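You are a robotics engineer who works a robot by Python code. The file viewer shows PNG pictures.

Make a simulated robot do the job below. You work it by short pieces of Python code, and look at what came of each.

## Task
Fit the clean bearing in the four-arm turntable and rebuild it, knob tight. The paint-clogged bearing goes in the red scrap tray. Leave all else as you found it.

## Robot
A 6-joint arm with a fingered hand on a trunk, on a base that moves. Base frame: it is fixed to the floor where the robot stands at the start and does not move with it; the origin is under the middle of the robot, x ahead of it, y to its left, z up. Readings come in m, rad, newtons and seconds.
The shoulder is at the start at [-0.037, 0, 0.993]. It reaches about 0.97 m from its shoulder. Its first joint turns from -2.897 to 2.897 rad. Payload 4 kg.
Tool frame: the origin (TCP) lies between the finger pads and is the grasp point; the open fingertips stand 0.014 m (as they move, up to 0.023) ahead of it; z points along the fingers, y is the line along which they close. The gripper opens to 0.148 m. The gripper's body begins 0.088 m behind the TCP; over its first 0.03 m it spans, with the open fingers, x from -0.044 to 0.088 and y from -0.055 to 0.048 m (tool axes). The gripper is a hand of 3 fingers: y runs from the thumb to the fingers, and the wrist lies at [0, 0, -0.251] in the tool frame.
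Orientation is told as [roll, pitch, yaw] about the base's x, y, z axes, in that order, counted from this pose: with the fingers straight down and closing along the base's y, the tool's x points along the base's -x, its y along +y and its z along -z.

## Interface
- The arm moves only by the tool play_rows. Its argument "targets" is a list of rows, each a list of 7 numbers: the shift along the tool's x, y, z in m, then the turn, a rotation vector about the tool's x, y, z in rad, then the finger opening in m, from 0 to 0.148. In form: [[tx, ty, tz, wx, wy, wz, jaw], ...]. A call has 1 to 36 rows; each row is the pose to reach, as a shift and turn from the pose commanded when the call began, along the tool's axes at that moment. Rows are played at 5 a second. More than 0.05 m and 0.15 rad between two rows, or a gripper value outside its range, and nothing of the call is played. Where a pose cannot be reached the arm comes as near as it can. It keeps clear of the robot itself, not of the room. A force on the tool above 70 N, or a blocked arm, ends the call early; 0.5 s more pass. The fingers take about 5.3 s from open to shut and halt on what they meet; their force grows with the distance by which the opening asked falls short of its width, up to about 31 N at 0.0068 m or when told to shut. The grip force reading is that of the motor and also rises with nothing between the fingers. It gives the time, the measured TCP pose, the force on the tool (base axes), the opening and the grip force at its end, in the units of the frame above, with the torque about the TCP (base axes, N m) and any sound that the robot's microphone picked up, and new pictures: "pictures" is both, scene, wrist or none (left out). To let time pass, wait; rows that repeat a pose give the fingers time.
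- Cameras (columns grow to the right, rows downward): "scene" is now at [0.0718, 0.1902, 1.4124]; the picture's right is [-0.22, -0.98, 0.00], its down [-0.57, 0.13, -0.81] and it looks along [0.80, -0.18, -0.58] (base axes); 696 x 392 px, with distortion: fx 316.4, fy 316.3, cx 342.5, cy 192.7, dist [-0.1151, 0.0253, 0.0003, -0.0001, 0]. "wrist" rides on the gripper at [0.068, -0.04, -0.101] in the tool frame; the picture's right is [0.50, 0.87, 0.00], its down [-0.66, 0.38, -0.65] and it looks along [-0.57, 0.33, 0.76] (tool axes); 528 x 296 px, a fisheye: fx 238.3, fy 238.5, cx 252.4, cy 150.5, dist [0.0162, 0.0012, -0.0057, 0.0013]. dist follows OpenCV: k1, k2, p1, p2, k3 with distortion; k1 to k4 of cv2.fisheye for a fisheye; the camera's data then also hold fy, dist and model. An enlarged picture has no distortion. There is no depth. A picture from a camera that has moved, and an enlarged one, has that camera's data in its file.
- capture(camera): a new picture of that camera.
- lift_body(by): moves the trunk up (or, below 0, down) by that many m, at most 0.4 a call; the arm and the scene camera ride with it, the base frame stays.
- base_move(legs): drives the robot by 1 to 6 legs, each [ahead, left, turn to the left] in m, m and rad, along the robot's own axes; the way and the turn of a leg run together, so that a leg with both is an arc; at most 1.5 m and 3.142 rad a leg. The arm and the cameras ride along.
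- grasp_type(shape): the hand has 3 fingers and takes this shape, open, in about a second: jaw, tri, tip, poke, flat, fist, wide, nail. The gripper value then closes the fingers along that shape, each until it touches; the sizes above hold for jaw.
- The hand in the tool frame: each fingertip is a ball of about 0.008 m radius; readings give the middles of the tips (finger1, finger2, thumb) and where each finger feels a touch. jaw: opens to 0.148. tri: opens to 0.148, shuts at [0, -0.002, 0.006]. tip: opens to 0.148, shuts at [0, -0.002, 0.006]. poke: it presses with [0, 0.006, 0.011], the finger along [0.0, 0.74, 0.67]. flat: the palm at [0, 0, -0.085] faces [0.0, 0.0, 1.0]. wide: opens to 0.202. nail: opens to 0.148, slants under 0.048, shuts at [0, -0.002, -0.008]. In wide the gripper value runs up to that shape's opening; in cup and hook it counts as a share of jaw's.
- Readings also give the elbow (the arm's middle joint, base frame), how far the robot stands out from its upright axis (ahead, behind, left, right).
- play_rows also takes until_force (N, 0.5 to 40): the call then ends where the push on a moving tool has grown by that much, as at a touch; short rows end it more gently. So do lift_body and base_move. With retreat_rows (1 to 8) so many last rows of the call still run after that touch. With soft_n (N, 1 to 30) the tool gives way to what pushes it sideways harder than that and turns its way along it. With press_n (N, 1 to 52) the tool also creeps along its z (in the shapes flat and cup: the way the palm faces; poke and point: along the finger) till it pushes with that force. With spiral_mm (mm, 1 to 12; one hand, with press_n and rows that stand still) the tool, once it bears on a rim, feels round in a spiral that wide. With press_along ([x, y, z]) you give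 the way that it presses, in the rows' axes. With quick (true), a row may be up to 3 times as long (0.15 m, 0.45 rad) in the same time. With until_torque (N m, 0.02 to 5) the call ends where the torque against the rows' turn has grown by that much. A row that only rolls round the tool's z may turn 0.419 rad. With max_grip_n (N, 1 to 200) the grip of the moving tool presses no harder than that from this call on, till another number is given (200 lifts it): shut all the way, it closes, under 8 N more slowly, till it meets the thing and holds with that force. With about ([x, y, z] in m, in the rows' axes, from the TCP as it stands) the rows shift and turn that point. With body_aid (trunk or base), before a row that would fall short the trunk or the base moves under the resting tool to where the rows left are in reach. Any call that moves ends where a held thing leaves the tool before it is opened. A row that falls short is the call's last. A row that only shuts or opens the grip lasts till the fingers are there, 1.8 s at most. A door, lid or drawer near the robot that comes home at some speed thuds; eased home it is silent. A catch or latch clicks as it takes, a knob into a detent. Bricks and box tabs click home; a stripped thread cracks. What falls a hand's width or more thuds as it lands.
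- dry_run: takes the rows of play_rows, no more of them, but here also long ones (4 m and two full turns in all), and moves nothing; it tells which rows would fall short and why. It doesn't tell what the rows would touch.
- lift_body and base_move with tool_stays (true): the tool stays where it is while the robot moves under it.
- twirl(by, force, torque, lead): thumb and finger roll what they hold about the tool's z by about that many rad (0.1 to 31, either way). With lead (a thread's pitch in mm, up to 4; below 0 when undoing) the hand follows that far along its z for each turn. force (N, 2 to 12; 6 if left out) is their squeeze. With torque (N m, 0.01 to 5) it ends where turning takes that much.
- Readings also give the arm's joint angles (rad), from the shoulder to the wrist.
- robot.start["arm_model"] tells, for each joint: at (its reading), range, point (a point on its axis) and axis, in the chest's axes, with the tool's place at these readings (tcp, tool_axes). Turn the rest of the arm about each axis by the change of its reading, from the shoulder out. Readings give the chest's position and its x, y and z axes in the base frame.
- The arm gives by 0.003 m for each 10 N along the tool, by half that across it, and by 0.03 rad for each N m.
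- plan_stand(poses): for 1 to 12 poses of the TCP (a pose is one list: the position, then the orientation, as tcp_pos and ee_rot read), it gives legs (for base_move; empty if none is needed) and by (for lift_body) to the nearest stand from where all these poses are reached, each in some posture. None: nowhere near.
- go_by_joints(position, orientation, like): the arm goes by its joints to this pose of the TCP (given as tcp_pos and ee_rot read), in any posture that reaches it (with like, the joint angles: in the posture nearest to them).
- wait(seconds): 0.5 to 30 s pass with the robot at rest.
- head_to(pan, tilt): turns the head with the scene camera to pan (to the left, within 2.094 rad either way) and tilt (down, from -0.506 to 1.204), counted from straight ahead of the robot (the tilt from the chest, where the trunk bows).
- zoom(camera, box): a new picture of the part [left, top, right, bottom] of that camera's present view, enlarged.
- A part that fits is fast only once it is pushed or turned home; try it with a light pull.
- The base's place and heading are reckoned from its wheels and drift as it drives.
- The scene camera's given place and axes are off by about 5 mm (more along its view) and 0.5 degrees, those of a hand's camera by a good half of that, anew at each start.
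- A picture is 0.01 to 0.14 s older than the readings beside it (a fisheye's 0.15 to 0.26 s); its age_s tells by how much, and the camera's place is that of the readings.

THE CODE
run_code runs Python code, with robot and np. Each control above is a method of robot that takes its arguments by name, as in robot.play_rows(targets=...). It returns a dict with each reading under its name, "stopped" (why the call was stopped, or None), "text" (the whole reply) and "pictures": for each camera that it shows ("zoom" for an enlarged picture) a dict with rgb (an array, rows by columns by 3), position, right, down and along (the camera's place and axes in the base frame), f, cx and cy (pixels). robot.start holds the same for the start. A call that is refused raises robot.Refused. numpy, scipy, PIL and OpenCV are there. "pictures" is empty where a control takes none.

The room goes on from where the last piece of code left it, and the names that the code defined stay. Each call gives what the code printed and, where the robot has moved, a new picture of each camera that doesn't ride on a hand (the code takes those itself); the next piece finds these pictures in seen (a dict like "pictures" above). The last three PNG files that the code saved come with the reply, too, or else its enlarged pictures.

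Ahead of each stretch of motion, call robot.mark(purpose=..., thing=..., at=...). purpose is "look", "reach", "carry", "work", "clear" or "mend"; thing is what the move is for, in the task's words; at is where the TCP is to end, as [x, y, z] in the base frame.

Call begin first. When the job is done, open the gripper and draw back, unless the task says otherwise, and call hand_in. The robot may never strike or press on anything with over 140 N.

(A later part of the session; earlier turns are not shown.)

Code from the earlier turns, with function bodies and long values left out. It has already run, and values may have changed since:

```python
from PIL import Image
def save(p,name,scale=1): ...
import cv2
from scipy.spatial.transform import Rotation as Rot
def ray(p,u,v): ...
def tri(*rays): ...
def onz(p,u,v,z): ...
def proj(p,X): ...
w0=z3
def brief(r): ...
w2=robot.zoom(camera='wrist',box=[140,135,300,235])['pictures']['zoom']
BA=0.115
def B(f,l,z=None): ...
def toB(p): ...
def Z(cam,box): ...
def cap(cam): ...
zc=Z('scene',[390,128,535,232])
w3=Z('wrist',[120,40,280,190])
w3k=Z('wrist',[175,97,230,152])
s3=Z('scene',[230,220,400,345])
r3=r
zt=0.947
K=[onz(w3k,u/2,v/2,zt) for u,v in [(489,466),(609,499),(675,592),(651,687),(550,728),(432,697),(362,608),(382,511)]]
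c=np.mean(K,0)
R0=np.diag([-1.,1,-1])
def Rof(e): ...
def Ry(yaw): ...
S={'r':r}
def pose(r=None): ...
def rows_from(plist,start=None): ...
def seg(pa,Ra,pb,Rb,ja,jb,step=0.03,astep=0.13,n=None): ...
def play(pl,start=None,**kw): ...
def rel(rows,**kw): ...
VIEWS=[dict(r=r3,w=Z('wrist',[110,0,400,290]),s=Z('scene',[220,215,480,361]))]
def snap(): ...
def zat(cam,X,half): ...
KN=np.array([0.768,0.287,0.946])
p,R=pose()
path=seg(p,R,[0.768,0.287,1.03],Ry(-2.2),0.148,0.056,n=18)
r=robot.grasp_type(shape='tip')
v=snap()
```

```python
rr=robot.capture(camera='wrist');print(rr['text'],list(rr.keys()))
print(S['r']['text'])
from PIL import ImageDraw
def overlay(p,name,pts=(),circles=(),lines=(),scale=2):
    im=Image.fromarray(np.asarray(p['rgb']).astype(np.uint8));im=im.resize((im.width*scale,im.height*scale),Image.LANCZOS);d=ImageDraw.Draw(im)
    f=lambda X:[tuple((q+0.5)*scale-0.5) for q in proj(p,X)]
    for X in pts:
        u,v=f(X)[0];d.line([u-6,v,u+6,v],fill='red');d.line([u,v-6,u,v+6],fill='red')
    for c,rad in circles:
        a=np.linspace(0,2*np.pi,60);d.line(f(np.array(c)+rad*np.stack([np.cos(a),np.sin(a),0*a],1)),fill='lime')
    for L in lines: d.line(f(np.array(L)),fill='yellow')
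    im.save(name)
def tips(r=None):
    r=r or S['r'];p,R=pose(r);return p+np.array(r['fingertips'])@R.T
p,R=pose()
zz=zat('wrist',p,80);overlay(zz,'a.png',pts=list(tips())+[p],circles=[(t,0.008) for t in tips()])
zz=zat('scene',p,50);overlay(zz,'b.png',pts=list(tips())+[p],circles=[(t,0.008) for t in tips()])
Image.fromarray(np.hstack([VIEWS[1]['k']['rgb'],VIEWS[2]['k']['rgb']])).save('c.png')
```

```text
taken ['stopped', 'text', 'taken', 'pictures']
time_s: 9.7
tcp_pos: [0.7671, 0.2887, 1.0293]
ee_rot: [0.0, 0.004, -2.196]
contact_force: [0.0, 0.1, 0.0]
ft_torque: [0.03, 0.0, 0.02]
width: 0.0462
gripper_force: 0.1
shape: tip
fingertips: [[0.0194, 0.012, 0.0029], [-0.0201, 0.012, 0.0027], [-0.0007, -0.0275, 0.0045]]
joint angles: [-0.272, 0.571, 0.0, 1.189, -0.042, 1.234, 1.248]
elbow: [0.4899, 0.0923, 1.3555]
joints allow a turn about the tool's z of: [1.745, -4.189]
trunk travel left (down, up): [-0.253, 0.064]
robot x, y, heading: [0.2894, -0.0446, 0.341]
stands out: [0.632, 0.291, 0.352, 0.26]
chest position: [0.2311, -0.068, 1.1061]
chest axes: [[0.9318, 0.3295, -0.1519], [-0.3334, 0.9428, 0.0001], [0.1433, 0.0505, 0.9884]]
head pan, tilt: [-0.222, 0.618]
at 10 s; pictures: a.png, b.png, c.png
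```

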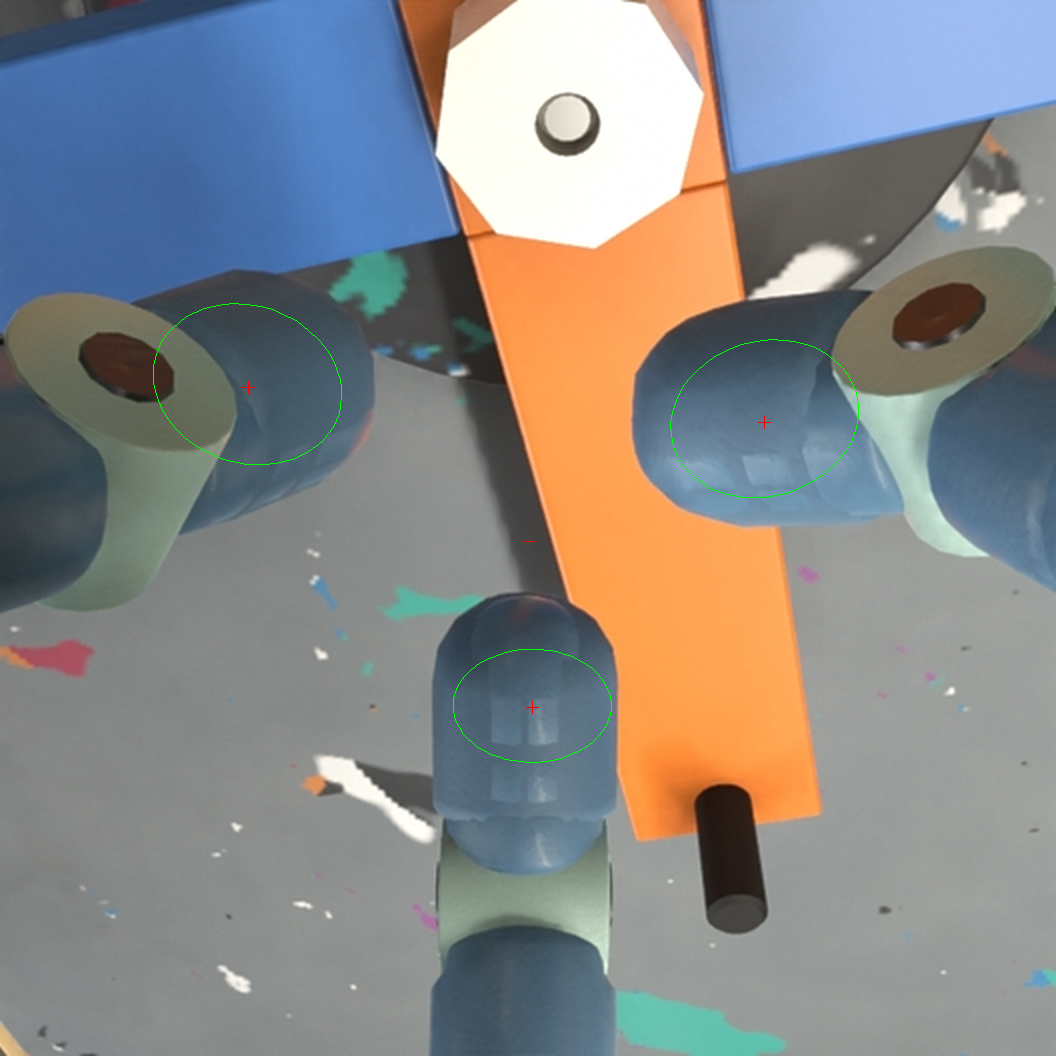

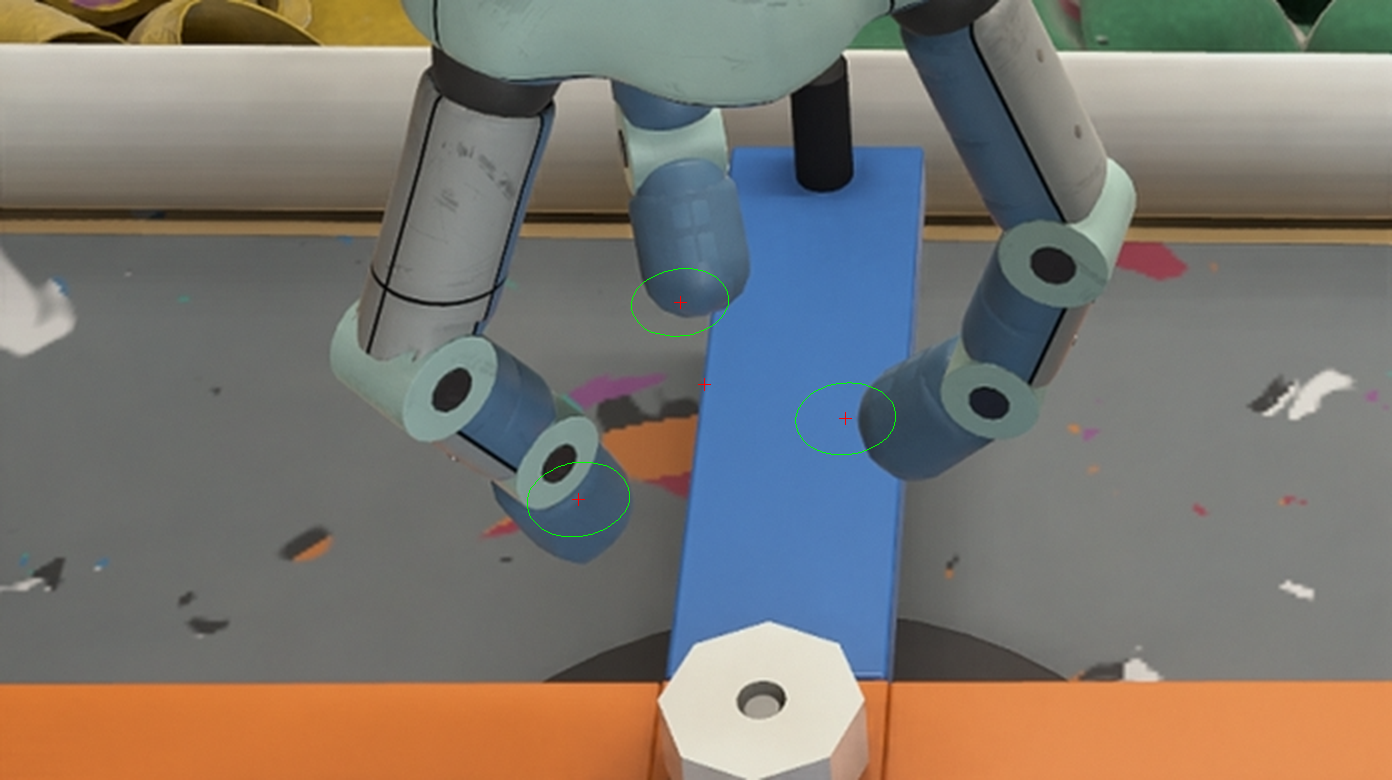

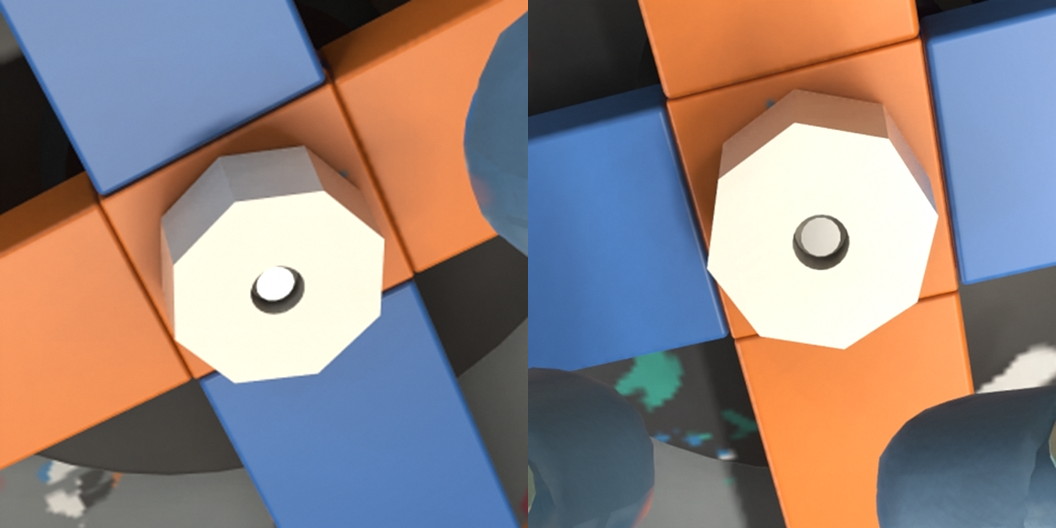

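```python
from scipy.optimize import least_squares
CAL={'w':np.zeros(6),'s':np.zeros(6)}
def fix(p,kind,c=None):
    c=CAL[kind] if c is None else c
    M=np.stack([p['right'],p['down'],p['along']],1).astype(float)
    U,_,Vt=np.linalg.svd(M);M=U@Vt
    M2=M@Rot.from_rotvec(c[3:]).as_matrix()
    q=dict(p);q['position']=np.array(p['position'])+M@c[:3];q['right'],q['down'],q['along']=M2.T
    return q
RES=0.0006
def ortho(p,z,f0=0.54,f1=1.0,l0=-0.45,l1=0.5,res=RES):
    F,L=np.meshgrid(np.arange(f1,f0,-res),np.arange(l1,l0,-res),indexing='ij')
    X=np.stack([F*np.cos(BA)-L*np.sin(BA),F*np.sin(BA)+L*np.cos(BA),0*F+z],-1)
    D=X-np.array(p['position']);d=D@np.array(p['along'])
    uv=np.stack([D@np.array(p['right'])/d*p['f']+p['cx'],D@np.array(p['down'])/d*p['f']+p['cy']],-1).astype(np.float32)
    uv[d<=0.01]=-100
    return cv2.remap(np.asarray(p['rgb']).astype(np.uint8),uv[...,0],uv[...,1],cv2.INTER_CUBIC),X,uv
def feat(im):
    im=im.astype(np.float32);return cv2.GaussianBlur(im,(0,0),1.5)-cv2.GaussianBlur(im,(0,0),8)
def match(ref,oth,z,hw=16,sr=22,thr=0.8):
    a,X,uva=ortho(ref,z);fa=feat(a)
    g=cv2.cvtColor(a,cv2.COLOR_RGB2GRAY)
    hsv=cv2.cvtColor(a,cv2.COLOR_RGB2HSV)
    mat=((hsv[...,1]<40)&(hsv[...,2]>55)&(hsv[...,2]<190)).astype(np.float32)
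    m=(cv2.blur(mat,(2*hw+9,2*hw+9))>0.72)&(cv2.erode((g>0).astype(np.uint8),np.ones((61,61)))>0)
    e=np.linalg.norm(fa,axis=2)
    pts=cv2.goodFeaturesToTrack(e,400,0.01,14,mask=m.astype(np.uint8),blockSize=7)[:,0].astype(int)
    out={}
    for k,o in enumerate(oth):
        b,_,uvb=ortho(o,z);fb=feat(b)
        for i,(x,y) in enumerate(pts):
            if min(x,y)<hw+sr or x>=a.shape[1]-hw-sr or y>=a.shape[0]-hw-sr: continue
            if b[y,x].sum()==0: continue
            c=cv2.matchTemplate(fb[y-hw-sr:y+hw+sr+1,x-hw-sr:x+hw+sr+1],fa[y-hw:y+hw+1,x-hw:x+hw+1],cv2.TM_CCOEFF_NORMED)
            _,mx,_,(u,v)=cv2.minMaxLoc(c)
            if mx<thr or min(u,v)<1 or max(u,v)>2*sr-1: continue
            du=0.5*(c[v,u-1]-c[v,u+1])/(c[v,u-1]-2*mx+c[v,u+1]);dv=0.5*(c[v-1,u]-c[v+1,u])/(c[v-1,u]-2*mx+c[v+1,u])
            Xb=X[y,x]+B(-(v-sr+dv)*RES,-(u-sr+du)*RES,0)
            out.setdefault(i,{'X':X[y,x],'obs':{0:uva[y,x].astype(float)}})['obs'][k+1]=proj(o,Xb)[0]
    return list(out.values())
def bundle(pics,tracks,extra,z0):
    # pics: list of (kind,pic,poseid)
    ids=sorted(set(q[2] for q in pics))
    def cams(x):
        out=[]
        for k,p,i in pics:
            c=(x[:6] if k=='w' else x[6:12])+x[13+6*ids.index(i):19+6*ids.index(i)]
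            out.append(fix(p,k,c))
        return out
    def res(x):
        C=cams(x);r=[]
        for t in tracks:
            P=np.array([onz(C[k],*uv,x[12]) for k,uv in t['obs'].items()])
            r+=list(((P-P.mean(0))[:,:2]/0.0005).ravel())
        for t in extra:
            rs=[ray(C[k],*uv) for k,uv in t.items()];X,_=tri(*rs)
            for o,d in rs: r+=list(np.cross(X-o,d)/0.0001)
        r=np.array(r);r=np.sign(r)*np.sqrt(2*np.log1p(r**2/2))
        return np.concatenate([r,x[:3]/0.003,x[3:6]/0.005,x[6:9]/0.006,x[9:12]/0.009,(x[13:].reshape(-1,6)/np.array([.0002]*3+[.0007]*3)).ravel()])
    x0=np.concatenate([CAL['w'],CAL['s'],[z0],np.zeros(6*len(ids))])
    s=least_squares(res,x0,x_scale=0.001)
    return s,cams(s.x)
pics=[('s',VIEWS[0]['s'],'s0'),('w',w3,0),('w',VIEWS[0]['w'],0),('w',VIEWS[1]['w'],1),('w',VIEWS[2]['w'],2)]
tr=match(pics[0][1],[q[1] for q in pics[1:]],0.872)
print(len(tr),[sum(k in t['obs'] for t in tr) for k in range(5)])
pics+=[('w',w3k,0),('w',VIEWS[1]['k'],1),('w',VIEWS[2]['k'],2),('s',VIEWS[2]['sk'],'s2')]
h=lambda u,v:((u+.5)/2-.5,(v+.5)/2-.5)
extra=[{5:h(518,599),6:(277.5,289),7:(821-528,241.5),8:h(729,330)}]
s,C=bundle(pics,tr,extra,0.872)
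print(s.x[:6],s.x[6:12],s.x[12],s.cost,len(s.fun));print(s.x[13:].reshape(-1,6))
print(np.sqrt(np.diag(np.linalg.inv(s.jac.T@s.jac)))[:13])
print(tri(*[ray(C[k],*uv) for k,uv in extra[0].items()]))
print(tri(*[ray(pics[k][1],*uv) for k,uv in extra[0].items() if k!=8]))
```

```text
128 [128, 44, 79, 79, 47]
Traceback (most recent call last):
  File "code14", line 70, in <module>
    s,C=bundle(pics,tr,extra,0.872)
        ~~~~~~^^^^^^^^^^^^^^^^^^^^^
  File "code14", line 44, in bundle
    ids=sorted(set(q[2] for q in pics))
TypeError: '<' not supported between instances of 'str' and 'int'
at 10 s; pictures: none, as the robot has not moved
```

```python
pics=[(a,b,str(c)) for a,b,c in pics]
import time;t0=time.time()
s,C=bundle(pics,tr,extra,0.872)
print(time.time()-t0)
print(s.x[:6],s.x[6:12],s.x[12],s.cost,len(s.fun));print(s.x[13:].reshape(-1,6))
print(np.sqrt(np.diag(np.linalg.inv(s.jac.T@s.jac)))[:13])
print(tri(*[ray(C[k],*uv) for k,uv in extra[0].items()]))
print(tri(*[ray(pics[k][1],*uv) for k,uv in extra[0].items() if k!=8]))
```

```text
2.0105082988739014
[ 0.0006  0.0027  0.0022  0.0004 -0.0028 -0.0055] [-0.0016  0.0016 -0.0018  0.001  -0.0039 -0.0047] 0.8713544060848749 140.69355396395622 808
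[[-0.      0.0002 -0.0001 -0.0005 -0.0012  0.0006]
 [ 0.     -0.0004  0.0003  0.0019  0.0022 -0.0023]
 [ 0.      0.0002 -0.0001 -0.0014 -0.0011  0.0016]
 [ 0.      0.      0.      0.      0.0002 -0.0001]
 [-0.     -0.     -0.      0.     -0.0002  0.0001]]
[0.0005 0.0018 0.002  0.0007 0.0022 0.0025 0.0014 0.0023 0.0019 0.001
 0.0027 0.0021 0.0028]
(array([0.7722, 0.2893, 0.9468]), [0.00013314055607028237, 0.0001806489521251907, 5.411534344765163e-05, 1.1598179445256209e-05])
(array([0.7733, 0.2901, 0.9403]), [0.0010823149225455961, 0.0014063222853934686, 0.0005851934189537713])
at 10 s; pictures: none, as the robot has not moved
```

```python
CAL['w']=s.x[:6].copy();CAL['s']=s.x[6:12].copy()
p,R=pose()
zw=fix(zat('wrist',p,80),'w');zs=fix(zat('scene',p,50),'s')
for n,a,b in [('f1',(742,412),(692,268)),('f2',(526,685),(910,425)),('th',(265,378),(582,510))]:
    X,e=tri(ray(zw,*h(*a)),ray(zs,*h(*b)));print(n,R.T@(X-p),e)
KN=np.array([0.7722,0.2893,0.9468])
play(seg(p,R,[KN[0],KN[1],0.975],Ry(-2.2),0.07,0.07,n=4))
v=snap();v['k']=zat('wrist',KN+[0,0,.01],90);v['sk']=zat('scene',KN+[0,0,.02],50)
p,R=pose()
overlay(fix(v['k'],'w'),'a.png',pts=list(tips())+[KN],circles=[(t,0.008) for t in tips()]+[(KN,0.018)])
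overlay(fix(v['sk'],'s'),'b.png',pts=list(tips())+[KN],circles=[(t,0.008) for t in tips()]+[(KN,0.018)])
```

```text
f1 [ 0.0194  0.0091 -0.0039] [0.0006583284956566265, 0.000658328495656366]
f2 [-0.0246  0.0152  0.0068] [0.0012589886276148617, 0.001258988627614809]
th [-0.0011 -0.0282  0.0057] [0.0037736267677582033, 0.003773626767758291]
{'stopped': None, 'time_s': 11.1, 'tcp_pos': [0.7728, 0.2879, 0.9751], 'ee_rot': [0.006, -0.003, -2.193], 'contact_force': [-0.2, -0.1, 0.0], 'ft_torque': [-0.03, 0.01, 0.0], 'width': 0.0691, 'gripper_force': 0.1, 'joint angles': [-0.267, 0.637, 0.0, 1.227, -0.052, 1.133, 1.248], 'fingertips': [[0.0365, 0.021, 0.0054], [-0.0372, 0.0204, 0.0063], [-0.0003, -0.043, 0.0059]]}
at 11 s; pictures: scene, a.png, b.png
```

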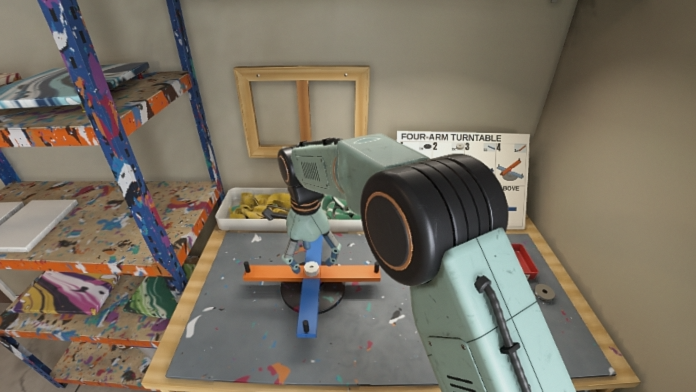

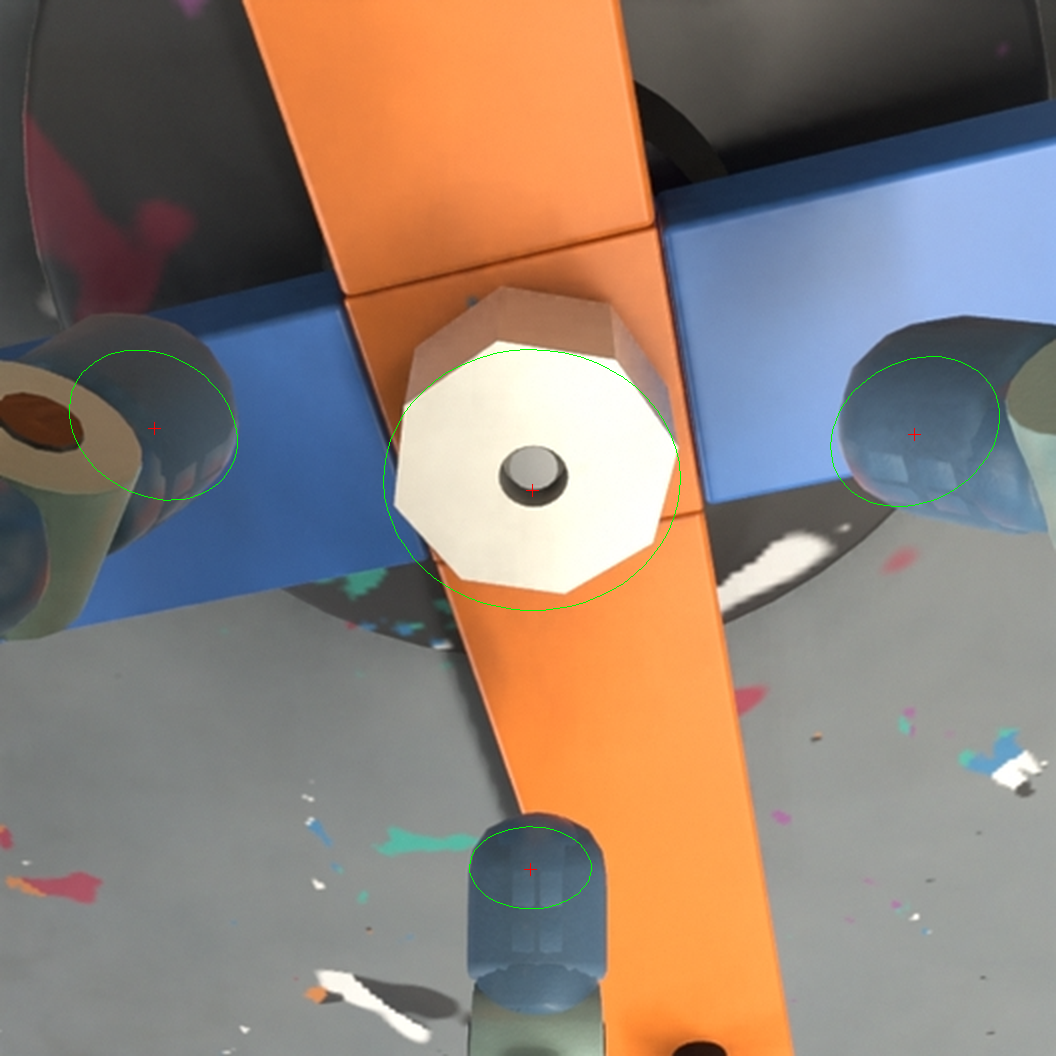

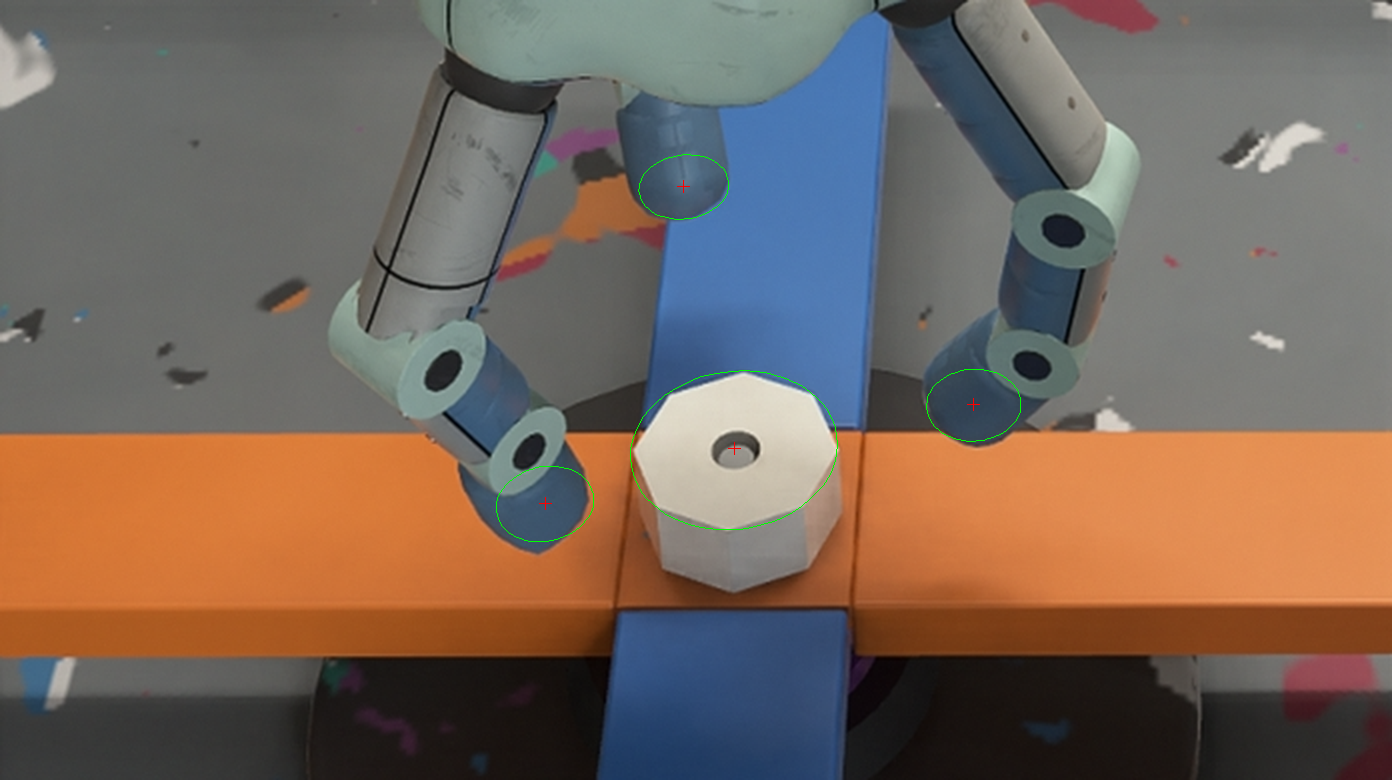

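```python
def bundle(pics,tracks,extra,z0,pri=None):
    ids=sorted(set(q[2] for q in pics))
    def cams(x):
        return [fix(p,k,(x[:6] if k=='w' else x[6:12])+x[13+6*ids.index(i):19+6*ids.index(i)]) for k,p,i in pics]
    def res(x):
        C=cams(x);r=[]
        for t in tracks:
            P=np.array([onz(C[k],*uv,x[12]) for k,uv in t['obs'].items()])
            r+=list(((P-P.mean(0))[:,:2]/0.0004).ravel())
        for t in extra:
            rs=[ray(C[k],*uv) for k,uv in t.items()];X,_=tri(*rs)
            for o,d in rs: r+=list(np.cross(X-o,d)/0.00012)
        r=np.array(r);r=np.sign(r)*np.sqrt(4*np.log1p(r**2/4))
        return np.concatenate([r,x[:3]/0.002,x[3:6]/0.004,x[6:9]/0.005,x[9:12]/0.008,(x[13:].reshape(-1,6)/np.array([.0003]*3+[.0016]*3)).ravel()])
    x0=np.concatenate([CAL['w'],CAL['s'],[z0],np.zeros(6*len(ids))])
    s=least_squares(res,x0,x_scale=0.001)
    return s,cams(s.x)
pics=[('s',VIEWS[0]['s'],'s0'),('w',w3,'0'),('w',VIEWS[0]['w'],'0'),('w',VIEWS[1]['w'],'1'),('w',VIEWS[2]['w'],'2'),('w',VIEWS[3]['w'],'3'),('w',VIEWS[3]['k'],'3'),('s',VIEWS[3]['s'],'s3'),('s',VIEWS[3]['sk'],'s3')]
tr=match(pics[0][1],[q[1] for q in pics[1:]],0.870)
pics+=[('w',w3k,'0'),('w',VIEWS[1]['k'],'1'),('w',VIEWS[2]['k'],'2')]
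extra=[{9:h(518,599),10:(277.5,289),11:(821-528,241.5),6:h(533.5,476),8:h(735.5,450)},
 {9:h(609,499),10:(232,201),11:(709-528,268),6:h(395,506),8:h(728,530)},
 {9:h(651,687),10:(384,238),11:(795-528,123),6:h(497,341),8:h(633,450)},
 {9:h(432,697),10:(317,373),11:(938-528,215),6:h(678,446),8:h(837,450)},
 {9:h(382,511),10:(175,338),11:(845-528,348),6:h(565,593),8:h(837,450)}]
extra[3][8]=h(743,372)
s,C=bundle(pics,tr,extra,0.870)
print(s.x[:6],s.x[6:12],s.x[12],s.cost,len(s.fun));print(s.x[13:].reshape(-1,6))
print(np.sqrt(np.diag(np.linalg.inv(s.jac.T@s.jac)))[:13])
for e in extra: X,er=tri(*[ray(C[k],*uv) for k,uv in e.items()]);print(X,np.array(er))
```

```text
[ 0.0008  0.0018  0.0018  0.0001 -0.0032 -0.0058] [-0.0015  0.0022 -0.0039  0.0008 -0.0045 -0.0048] 0.8692171176792806 321.9432598550356 1227
[[ 0.0001  0.0003 -0.0002 -0.0007  0.0005  0.0012]
 [-0.0001 -0.0004  0.0005  0.0031  0.0036 -0.0029]
 [ 0.     -0.0004 -0.     -0.0009 -0.0019  0.0016]
 [ 0.0001  0.0007 -0.0002 -0.0015 -0.0027 -0.0008]
 [ 0.0001  0.      0.0001 -0.     -0.0001  0.0001]
 [-0.0001 -0.     -0.0001  0.     -0.0001 -0.0003]]
[0.0005 0.0013 0.0014 0.0008 0.002  0.0023 0.0013 0.0016 0.0015 0.0013
 0.0026 0.0021 0.002 ]
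[0.7722 0.29   0.9445] [0.     0.0002 0.0001 0.     0.0001]
[0.7545 0.2875 0.9444] [0.0002 0.0001 0.0001 0.0001 0.0001]
[0.7698 0.3079 0.9448] [0.0002 0.0001 0.0001 0.     0.0002]
[0.79   0.2925 0.9448] [0.0002 0.0002 0.0001 0.0002 0.0002]
[0.7746 0.2722 0.9446] [0.0001 0.0001 0.0001 0.     0.0001]
at 11 s; pictures: none, as the robot has not moved
```

```python
CAL['w']=s.x[:6].copy();CAL['s']=s.x[6:12].copy()
KN=np.array([0.7722,0.2900,0.9445]);ZT=0.869
def comp(c,row): return c[0]+c[1]@np.array(row[:3]),c[1]@Rot.from_rotvec(row[3:6]).as_matrix()
ra=dict(tcp_pos=[0.5782,0.2162,1.2076],ee_rot=[0,-0.001,0.34])
c=(np.array([0.5782,0.2162,1.2076]),Ry(0.34))
for st,tg,me in [(ra,path[8],VIEWS[1]['r']),(VIEWS[1]['r'],path[-1],VIEWS[2]['r']),(VIEWS[2]['r'],([0.7722,0.2893,0.975],Ry(-2.2),0),VIEWS[3]['r'])]:
    c=comp(c,rows_from([tg],pose(st))[0]);print(c[0],Rot.from_matrix(c[1]@R0).as_euler('xyz'),me['tcp_pos'],me['ee_rot'])
S['c']=c
def eul(R): return Rot.from_matrix(R@R0).as_euler('xyz')
def play(pl,**kw):
    rows=rows_from(pl,S['c'])
    r=robot.play_rows(targets=rows,**kw);S['r']=r;brief(r)
    if r['stopped'] or any(k in kw for k in ('press_n','soft_n')): S['c']=pose(r);print(r['text'].split('time_s')[0])
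    else: S['c']=comp(S['c'],rows[-1])
    ex={k:v for k,v in r.items() if k not in robot.start and k!='text'};print(ex)
    return r
def go(p,yaw,jaw,step=0.03,n=None,j0=None,**kw):
    return play(seg(*S['c'],p,Ry(yaw) if np.isscalar(yaw) else yaw,jaw if j0 is None else j0,jaw,step=step,n=n),**kw)
def look(X,hw=80,hs=40,pts=(),circles=()):
    v=dict(r=S['r'],k=zat('wrist',X,hw),sk=zat('scene',X,hs));VIEWS.append(v)
    v['fw']=fix(v['k'],'w');v['fs']=fix(v['sk'],'s')
    overlay(v['fw'],'a.png',pts=pts,circles=circles);overlay(v['fs'],'b.png',pts=pts,circles=circles);return v
robot.mark(purpose='reach',thing='turntable knob',at=[0.772,0.290,0.945])
go([KN[0],KN[1]+0.0005,0.9455],-2.2,0.06,step=0.01,until_force=4)
v=look(KN,pts=list(tips())+[KN,pose()[0]],circles=[(KN,0.018)])
```

```text
[0.6731 0.2516 1.1186] [-0.0006 -0.0002 -0.93  ] [0.6735, 0.2501, 1.119] [0.001, 0.001, -0.937]
[0.7673 0.289  1.0295] [ 0.0007 -0.0019 -2.193 ] [0.7671, 0.2887, 1.0293] [0.0, 0.004, -2.196]
[0.7722 0.2893 0.9752] [ 0.0007 -0.0059 -2.197 ] [0.7728, 0.2879, 0.9751] [0.006, -0.003, -2.193]
{'stopped': None, 'time_s': 12.7, 'tcp_pos': [0.7727, 0.2902, 0.9452], 'ee_rot': [0.002, -0.002, -2.198], 'contact_force': [0.2, 0.2, 0.0], 'ft_torque': [0.03, -0.04, 0.01], 'width': 0.0598, 'gripper_force': 0.0, 'joint angles': [-0.265, 0.67, 0.0, 1.257, -0.047, 1.07, 1.253], 'fingertips': [[0.0321, 0.0194, 0.0057], [-0.0318, 0.0185, 0.0062], [0.0006, -0.0384, 0.0067]]}
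{"joints allow a turn about the tool's z of": [1.745, -4.189]}
at 13 s; pictures: scene, a.png, b.png
```

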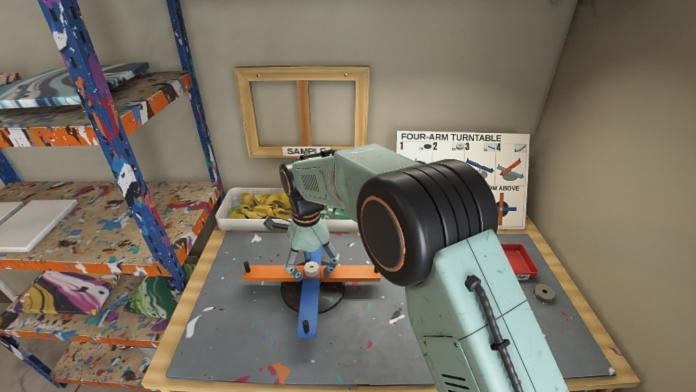

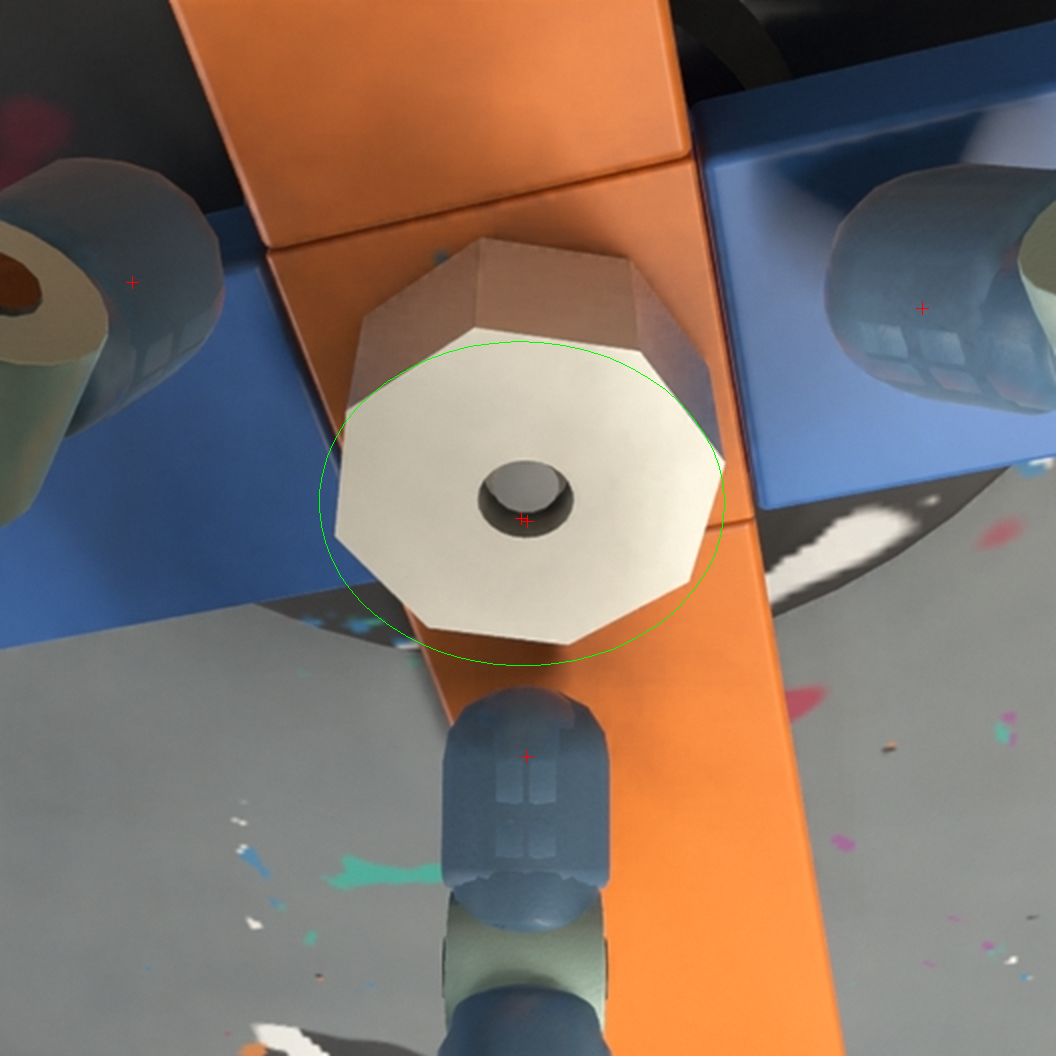

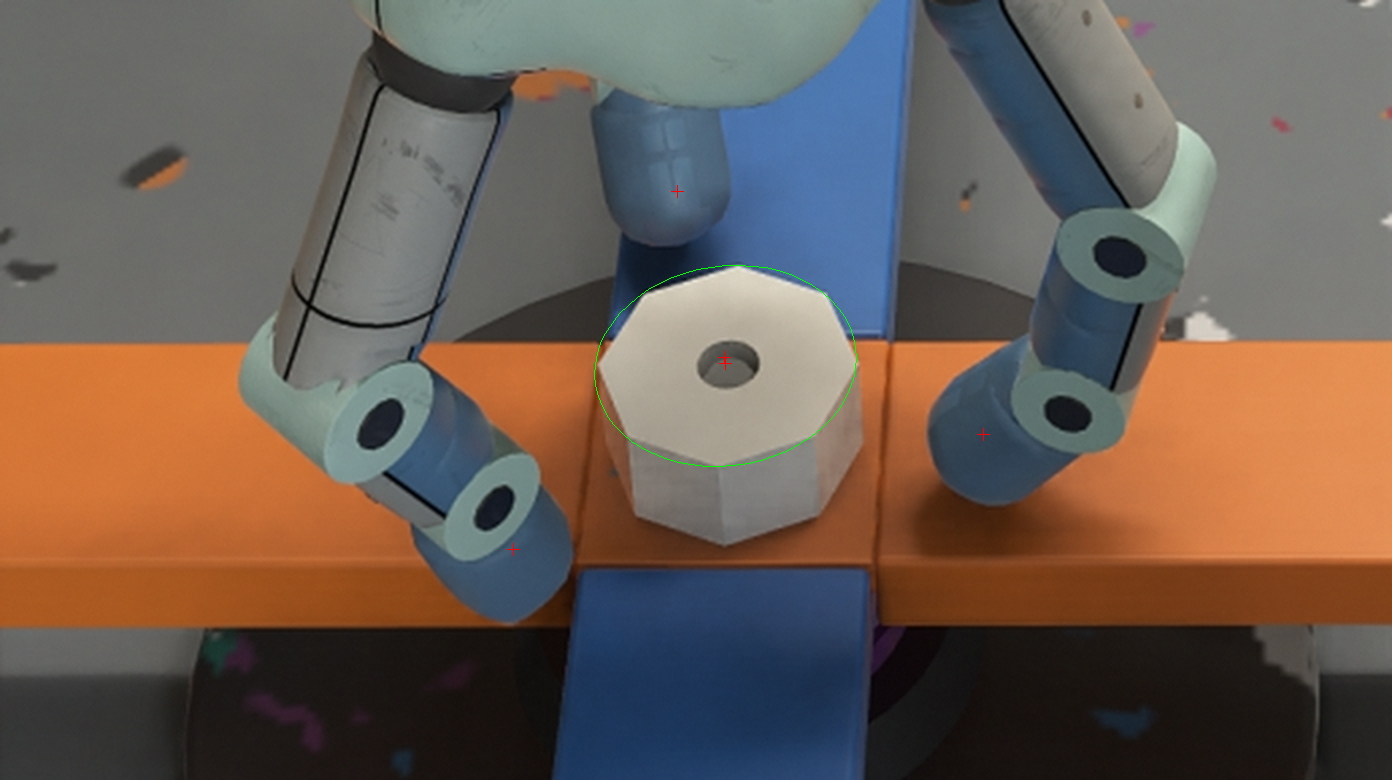

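```python
print(v['k']['age_s'],v['k']['position'])
v=look(KN,pts=list(tips())+[KN,pose()[0]],circles=[(KN,0.018)])
print(v['k']['age_s'],v['k']['position'])
```

```text
0.194 [0.7805 0.3703 1.0468]
0.194 [0.7805 0.3703 1.0468]
at 13 s; pictures: a.png, b.png
```

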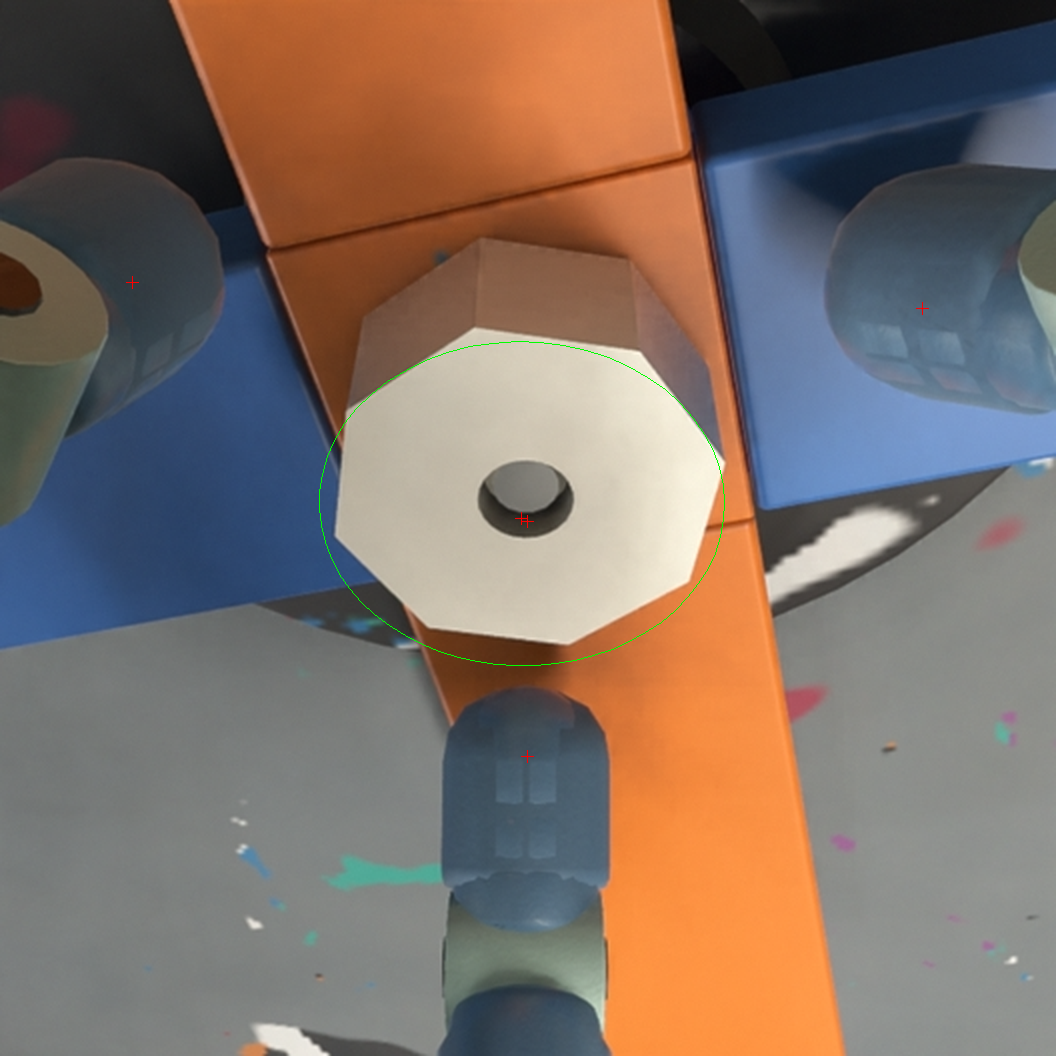

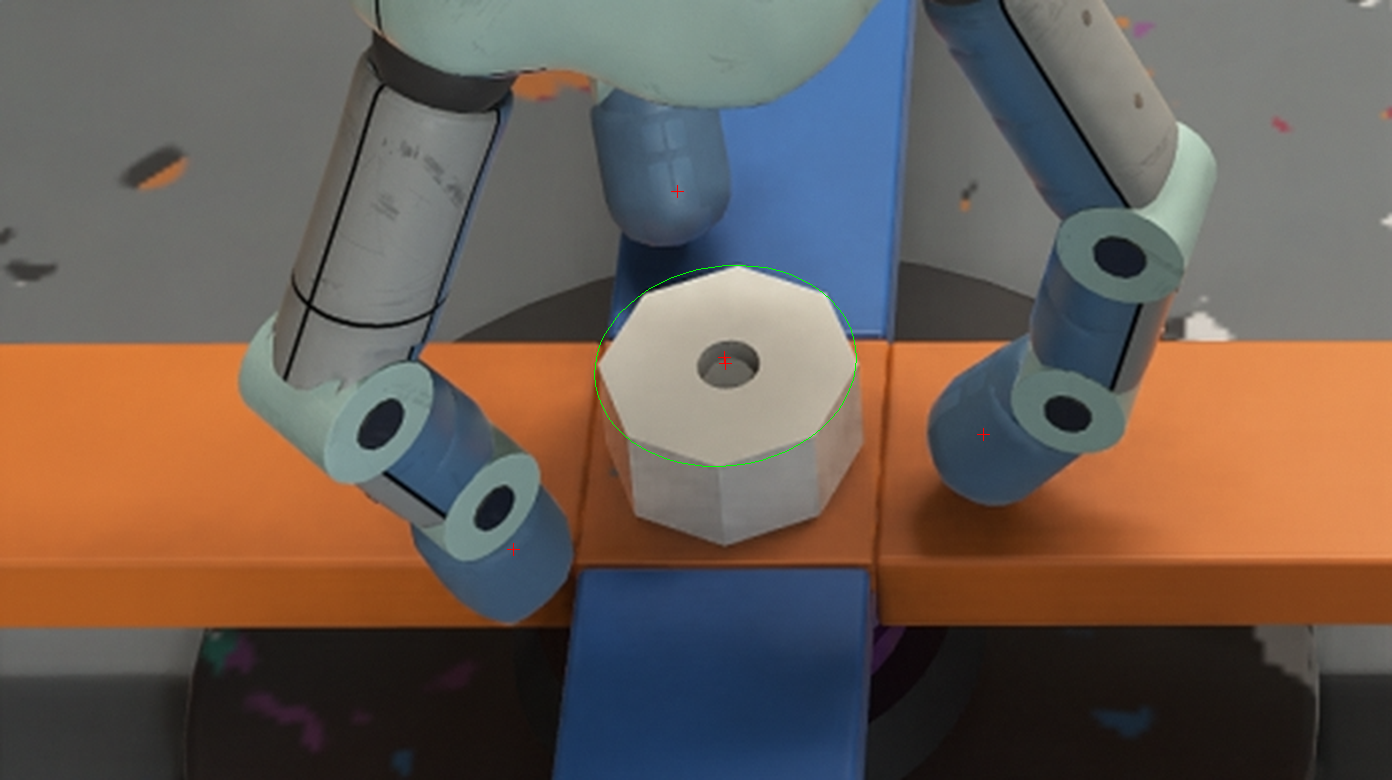

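```python
def rest(t=0.5):
    r=robot.wait(seconds=t);S['r']=r;brief(r);return r
rest()
v=look(KN,pts=list(tips())+[KN,pose()[0]],circles=[(KN,0.018)])
print(v['k']['age_s'],v['k']['position'])
v['w']=Z('wrist',[110,0,400,290]);v['s']=Z('scene',[220,215,480,361]);VK=v
```

```text
{'stopped': None, 'time_s': 13.2, 'tcp_pos': [0.7726, 0.2901, 0.9452], 'ee_rot': [0.002, -0.002, -2.198], 'contact_force': [1.4, -0.1, 0.0], 'ft_torque': [0.0, 0.01, 0.01], 'width': 0.0598, 'gripper_force': 0.0, 'joint angles': [-0.265, 0.668, 0.0, 1.257, -0.047, 1.07, 1.253], 'fingertips': [[0.0321, 0.0194, 0.0057], [-0.0318, 0.0185, 0.0062], [0.0006, -0.0384, 0.0067]]}
0.203 [0.7804 0.3702 1.0469]
at 13 s; pictures: scene, a.png, b.png
```

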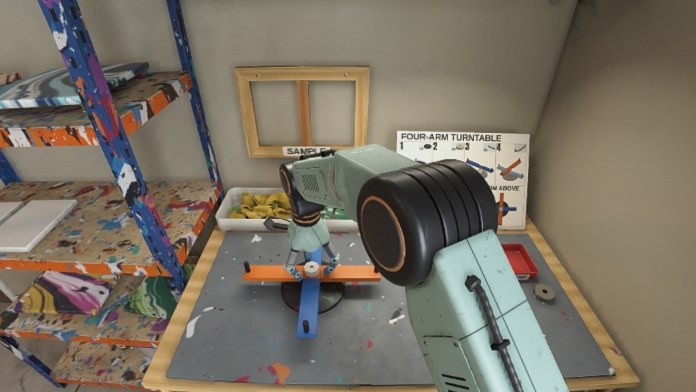

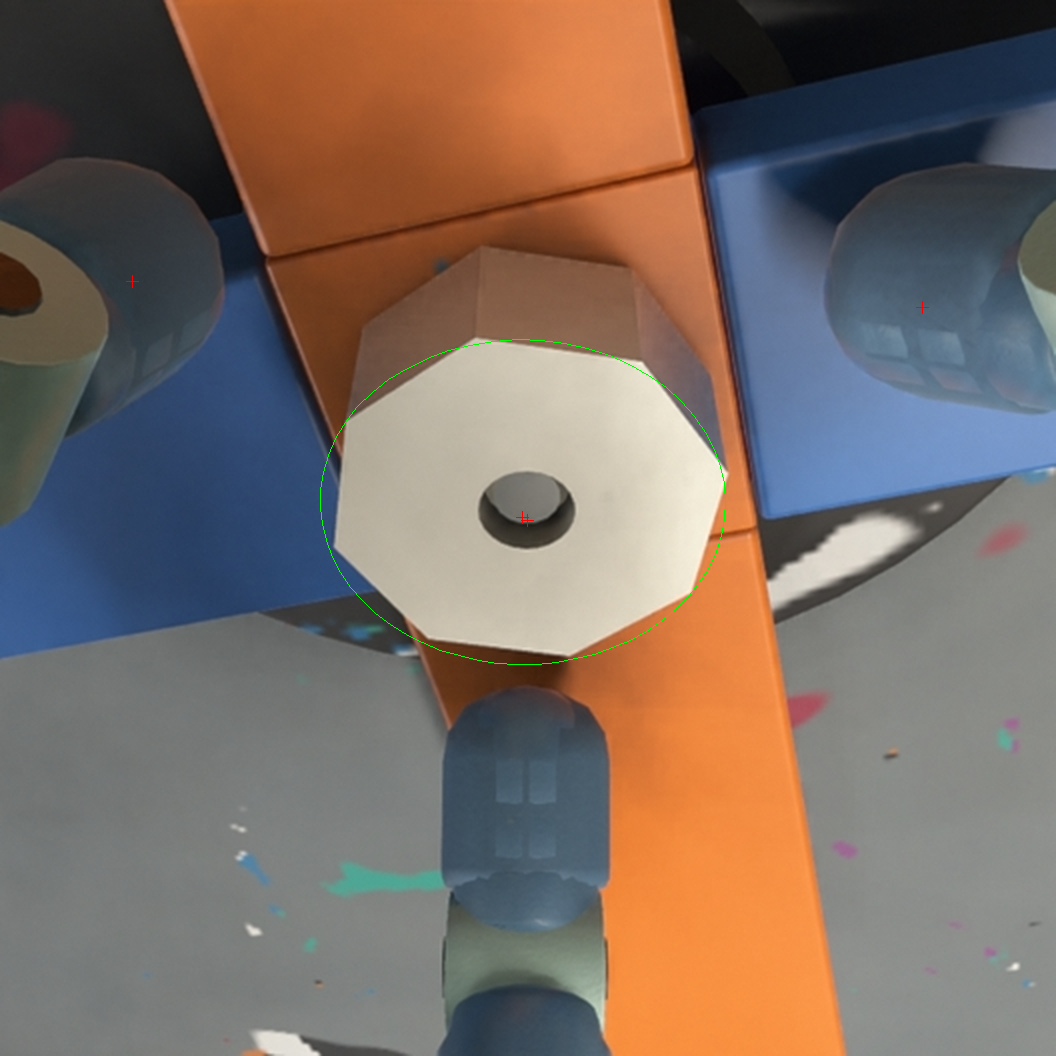

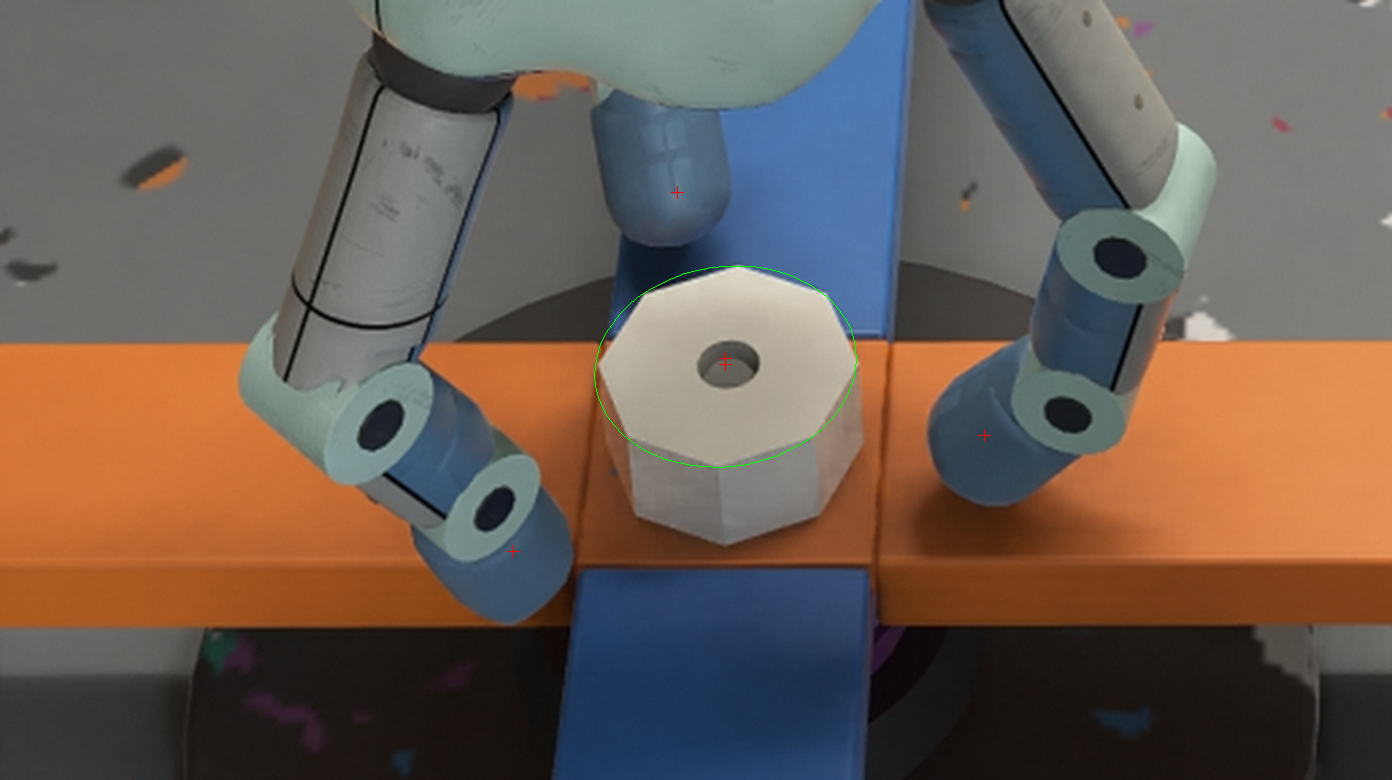

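```python
robot.mark(purpose='work',thing='turntable knob',at=[0.772,0.290,0.96])
r=robot.twirl(by=-6.28,force=10,lead=-1.25);S['r']=r;print(r['text'])
v=look(KN,pts=list(tips())+[KN,pose()[0]],circles=[(KN,0.018)])
```

```text
time_s: 41.3
tcp_pos: [0.7729, 0.2897, 0.9465]
ee_rot: [0.001, -0.005, 0.914]
contact_force: [-1.1, 0.0, -0.1]
mean force: [0.01, -0.12, -0.28]
ft_torque: [0.01, -0.02, 0.0]
width: 0.0406
gripper_force: 0.1
shape: tip
fingertips: [[0.0238, 0.015, 0.0064], [-0.0239, 0.014, 0.0065], [0.0001, -0.0275, 0.0068]]
joint angles: [-0.262, 0.665, 0.0, 1.262, -0.044, 1.063, -1.866]
elbow: [0.5078, 0.1023, 1.3315]
trunk travel left (down, up): [-0.253, 0.064]
robot x, y, heading: [0.2894, -0.0446, 0.341]
stands out: [0.621, 0.291, 0.352, 0.26]
chest position: [0.2312, -0.0678, 1.1061]
chest axes: [[0.9318, 0.3295, -0.1521], [-0.3334, 0.9428, 0.0], [0.1434, 0.0507, 0.9884]]
head pan, tilt: [-0.222, 0.618]
fingers rolled: -6.283
strokes: 4
at 41 s; pictures: scene, a.png, b.png
```

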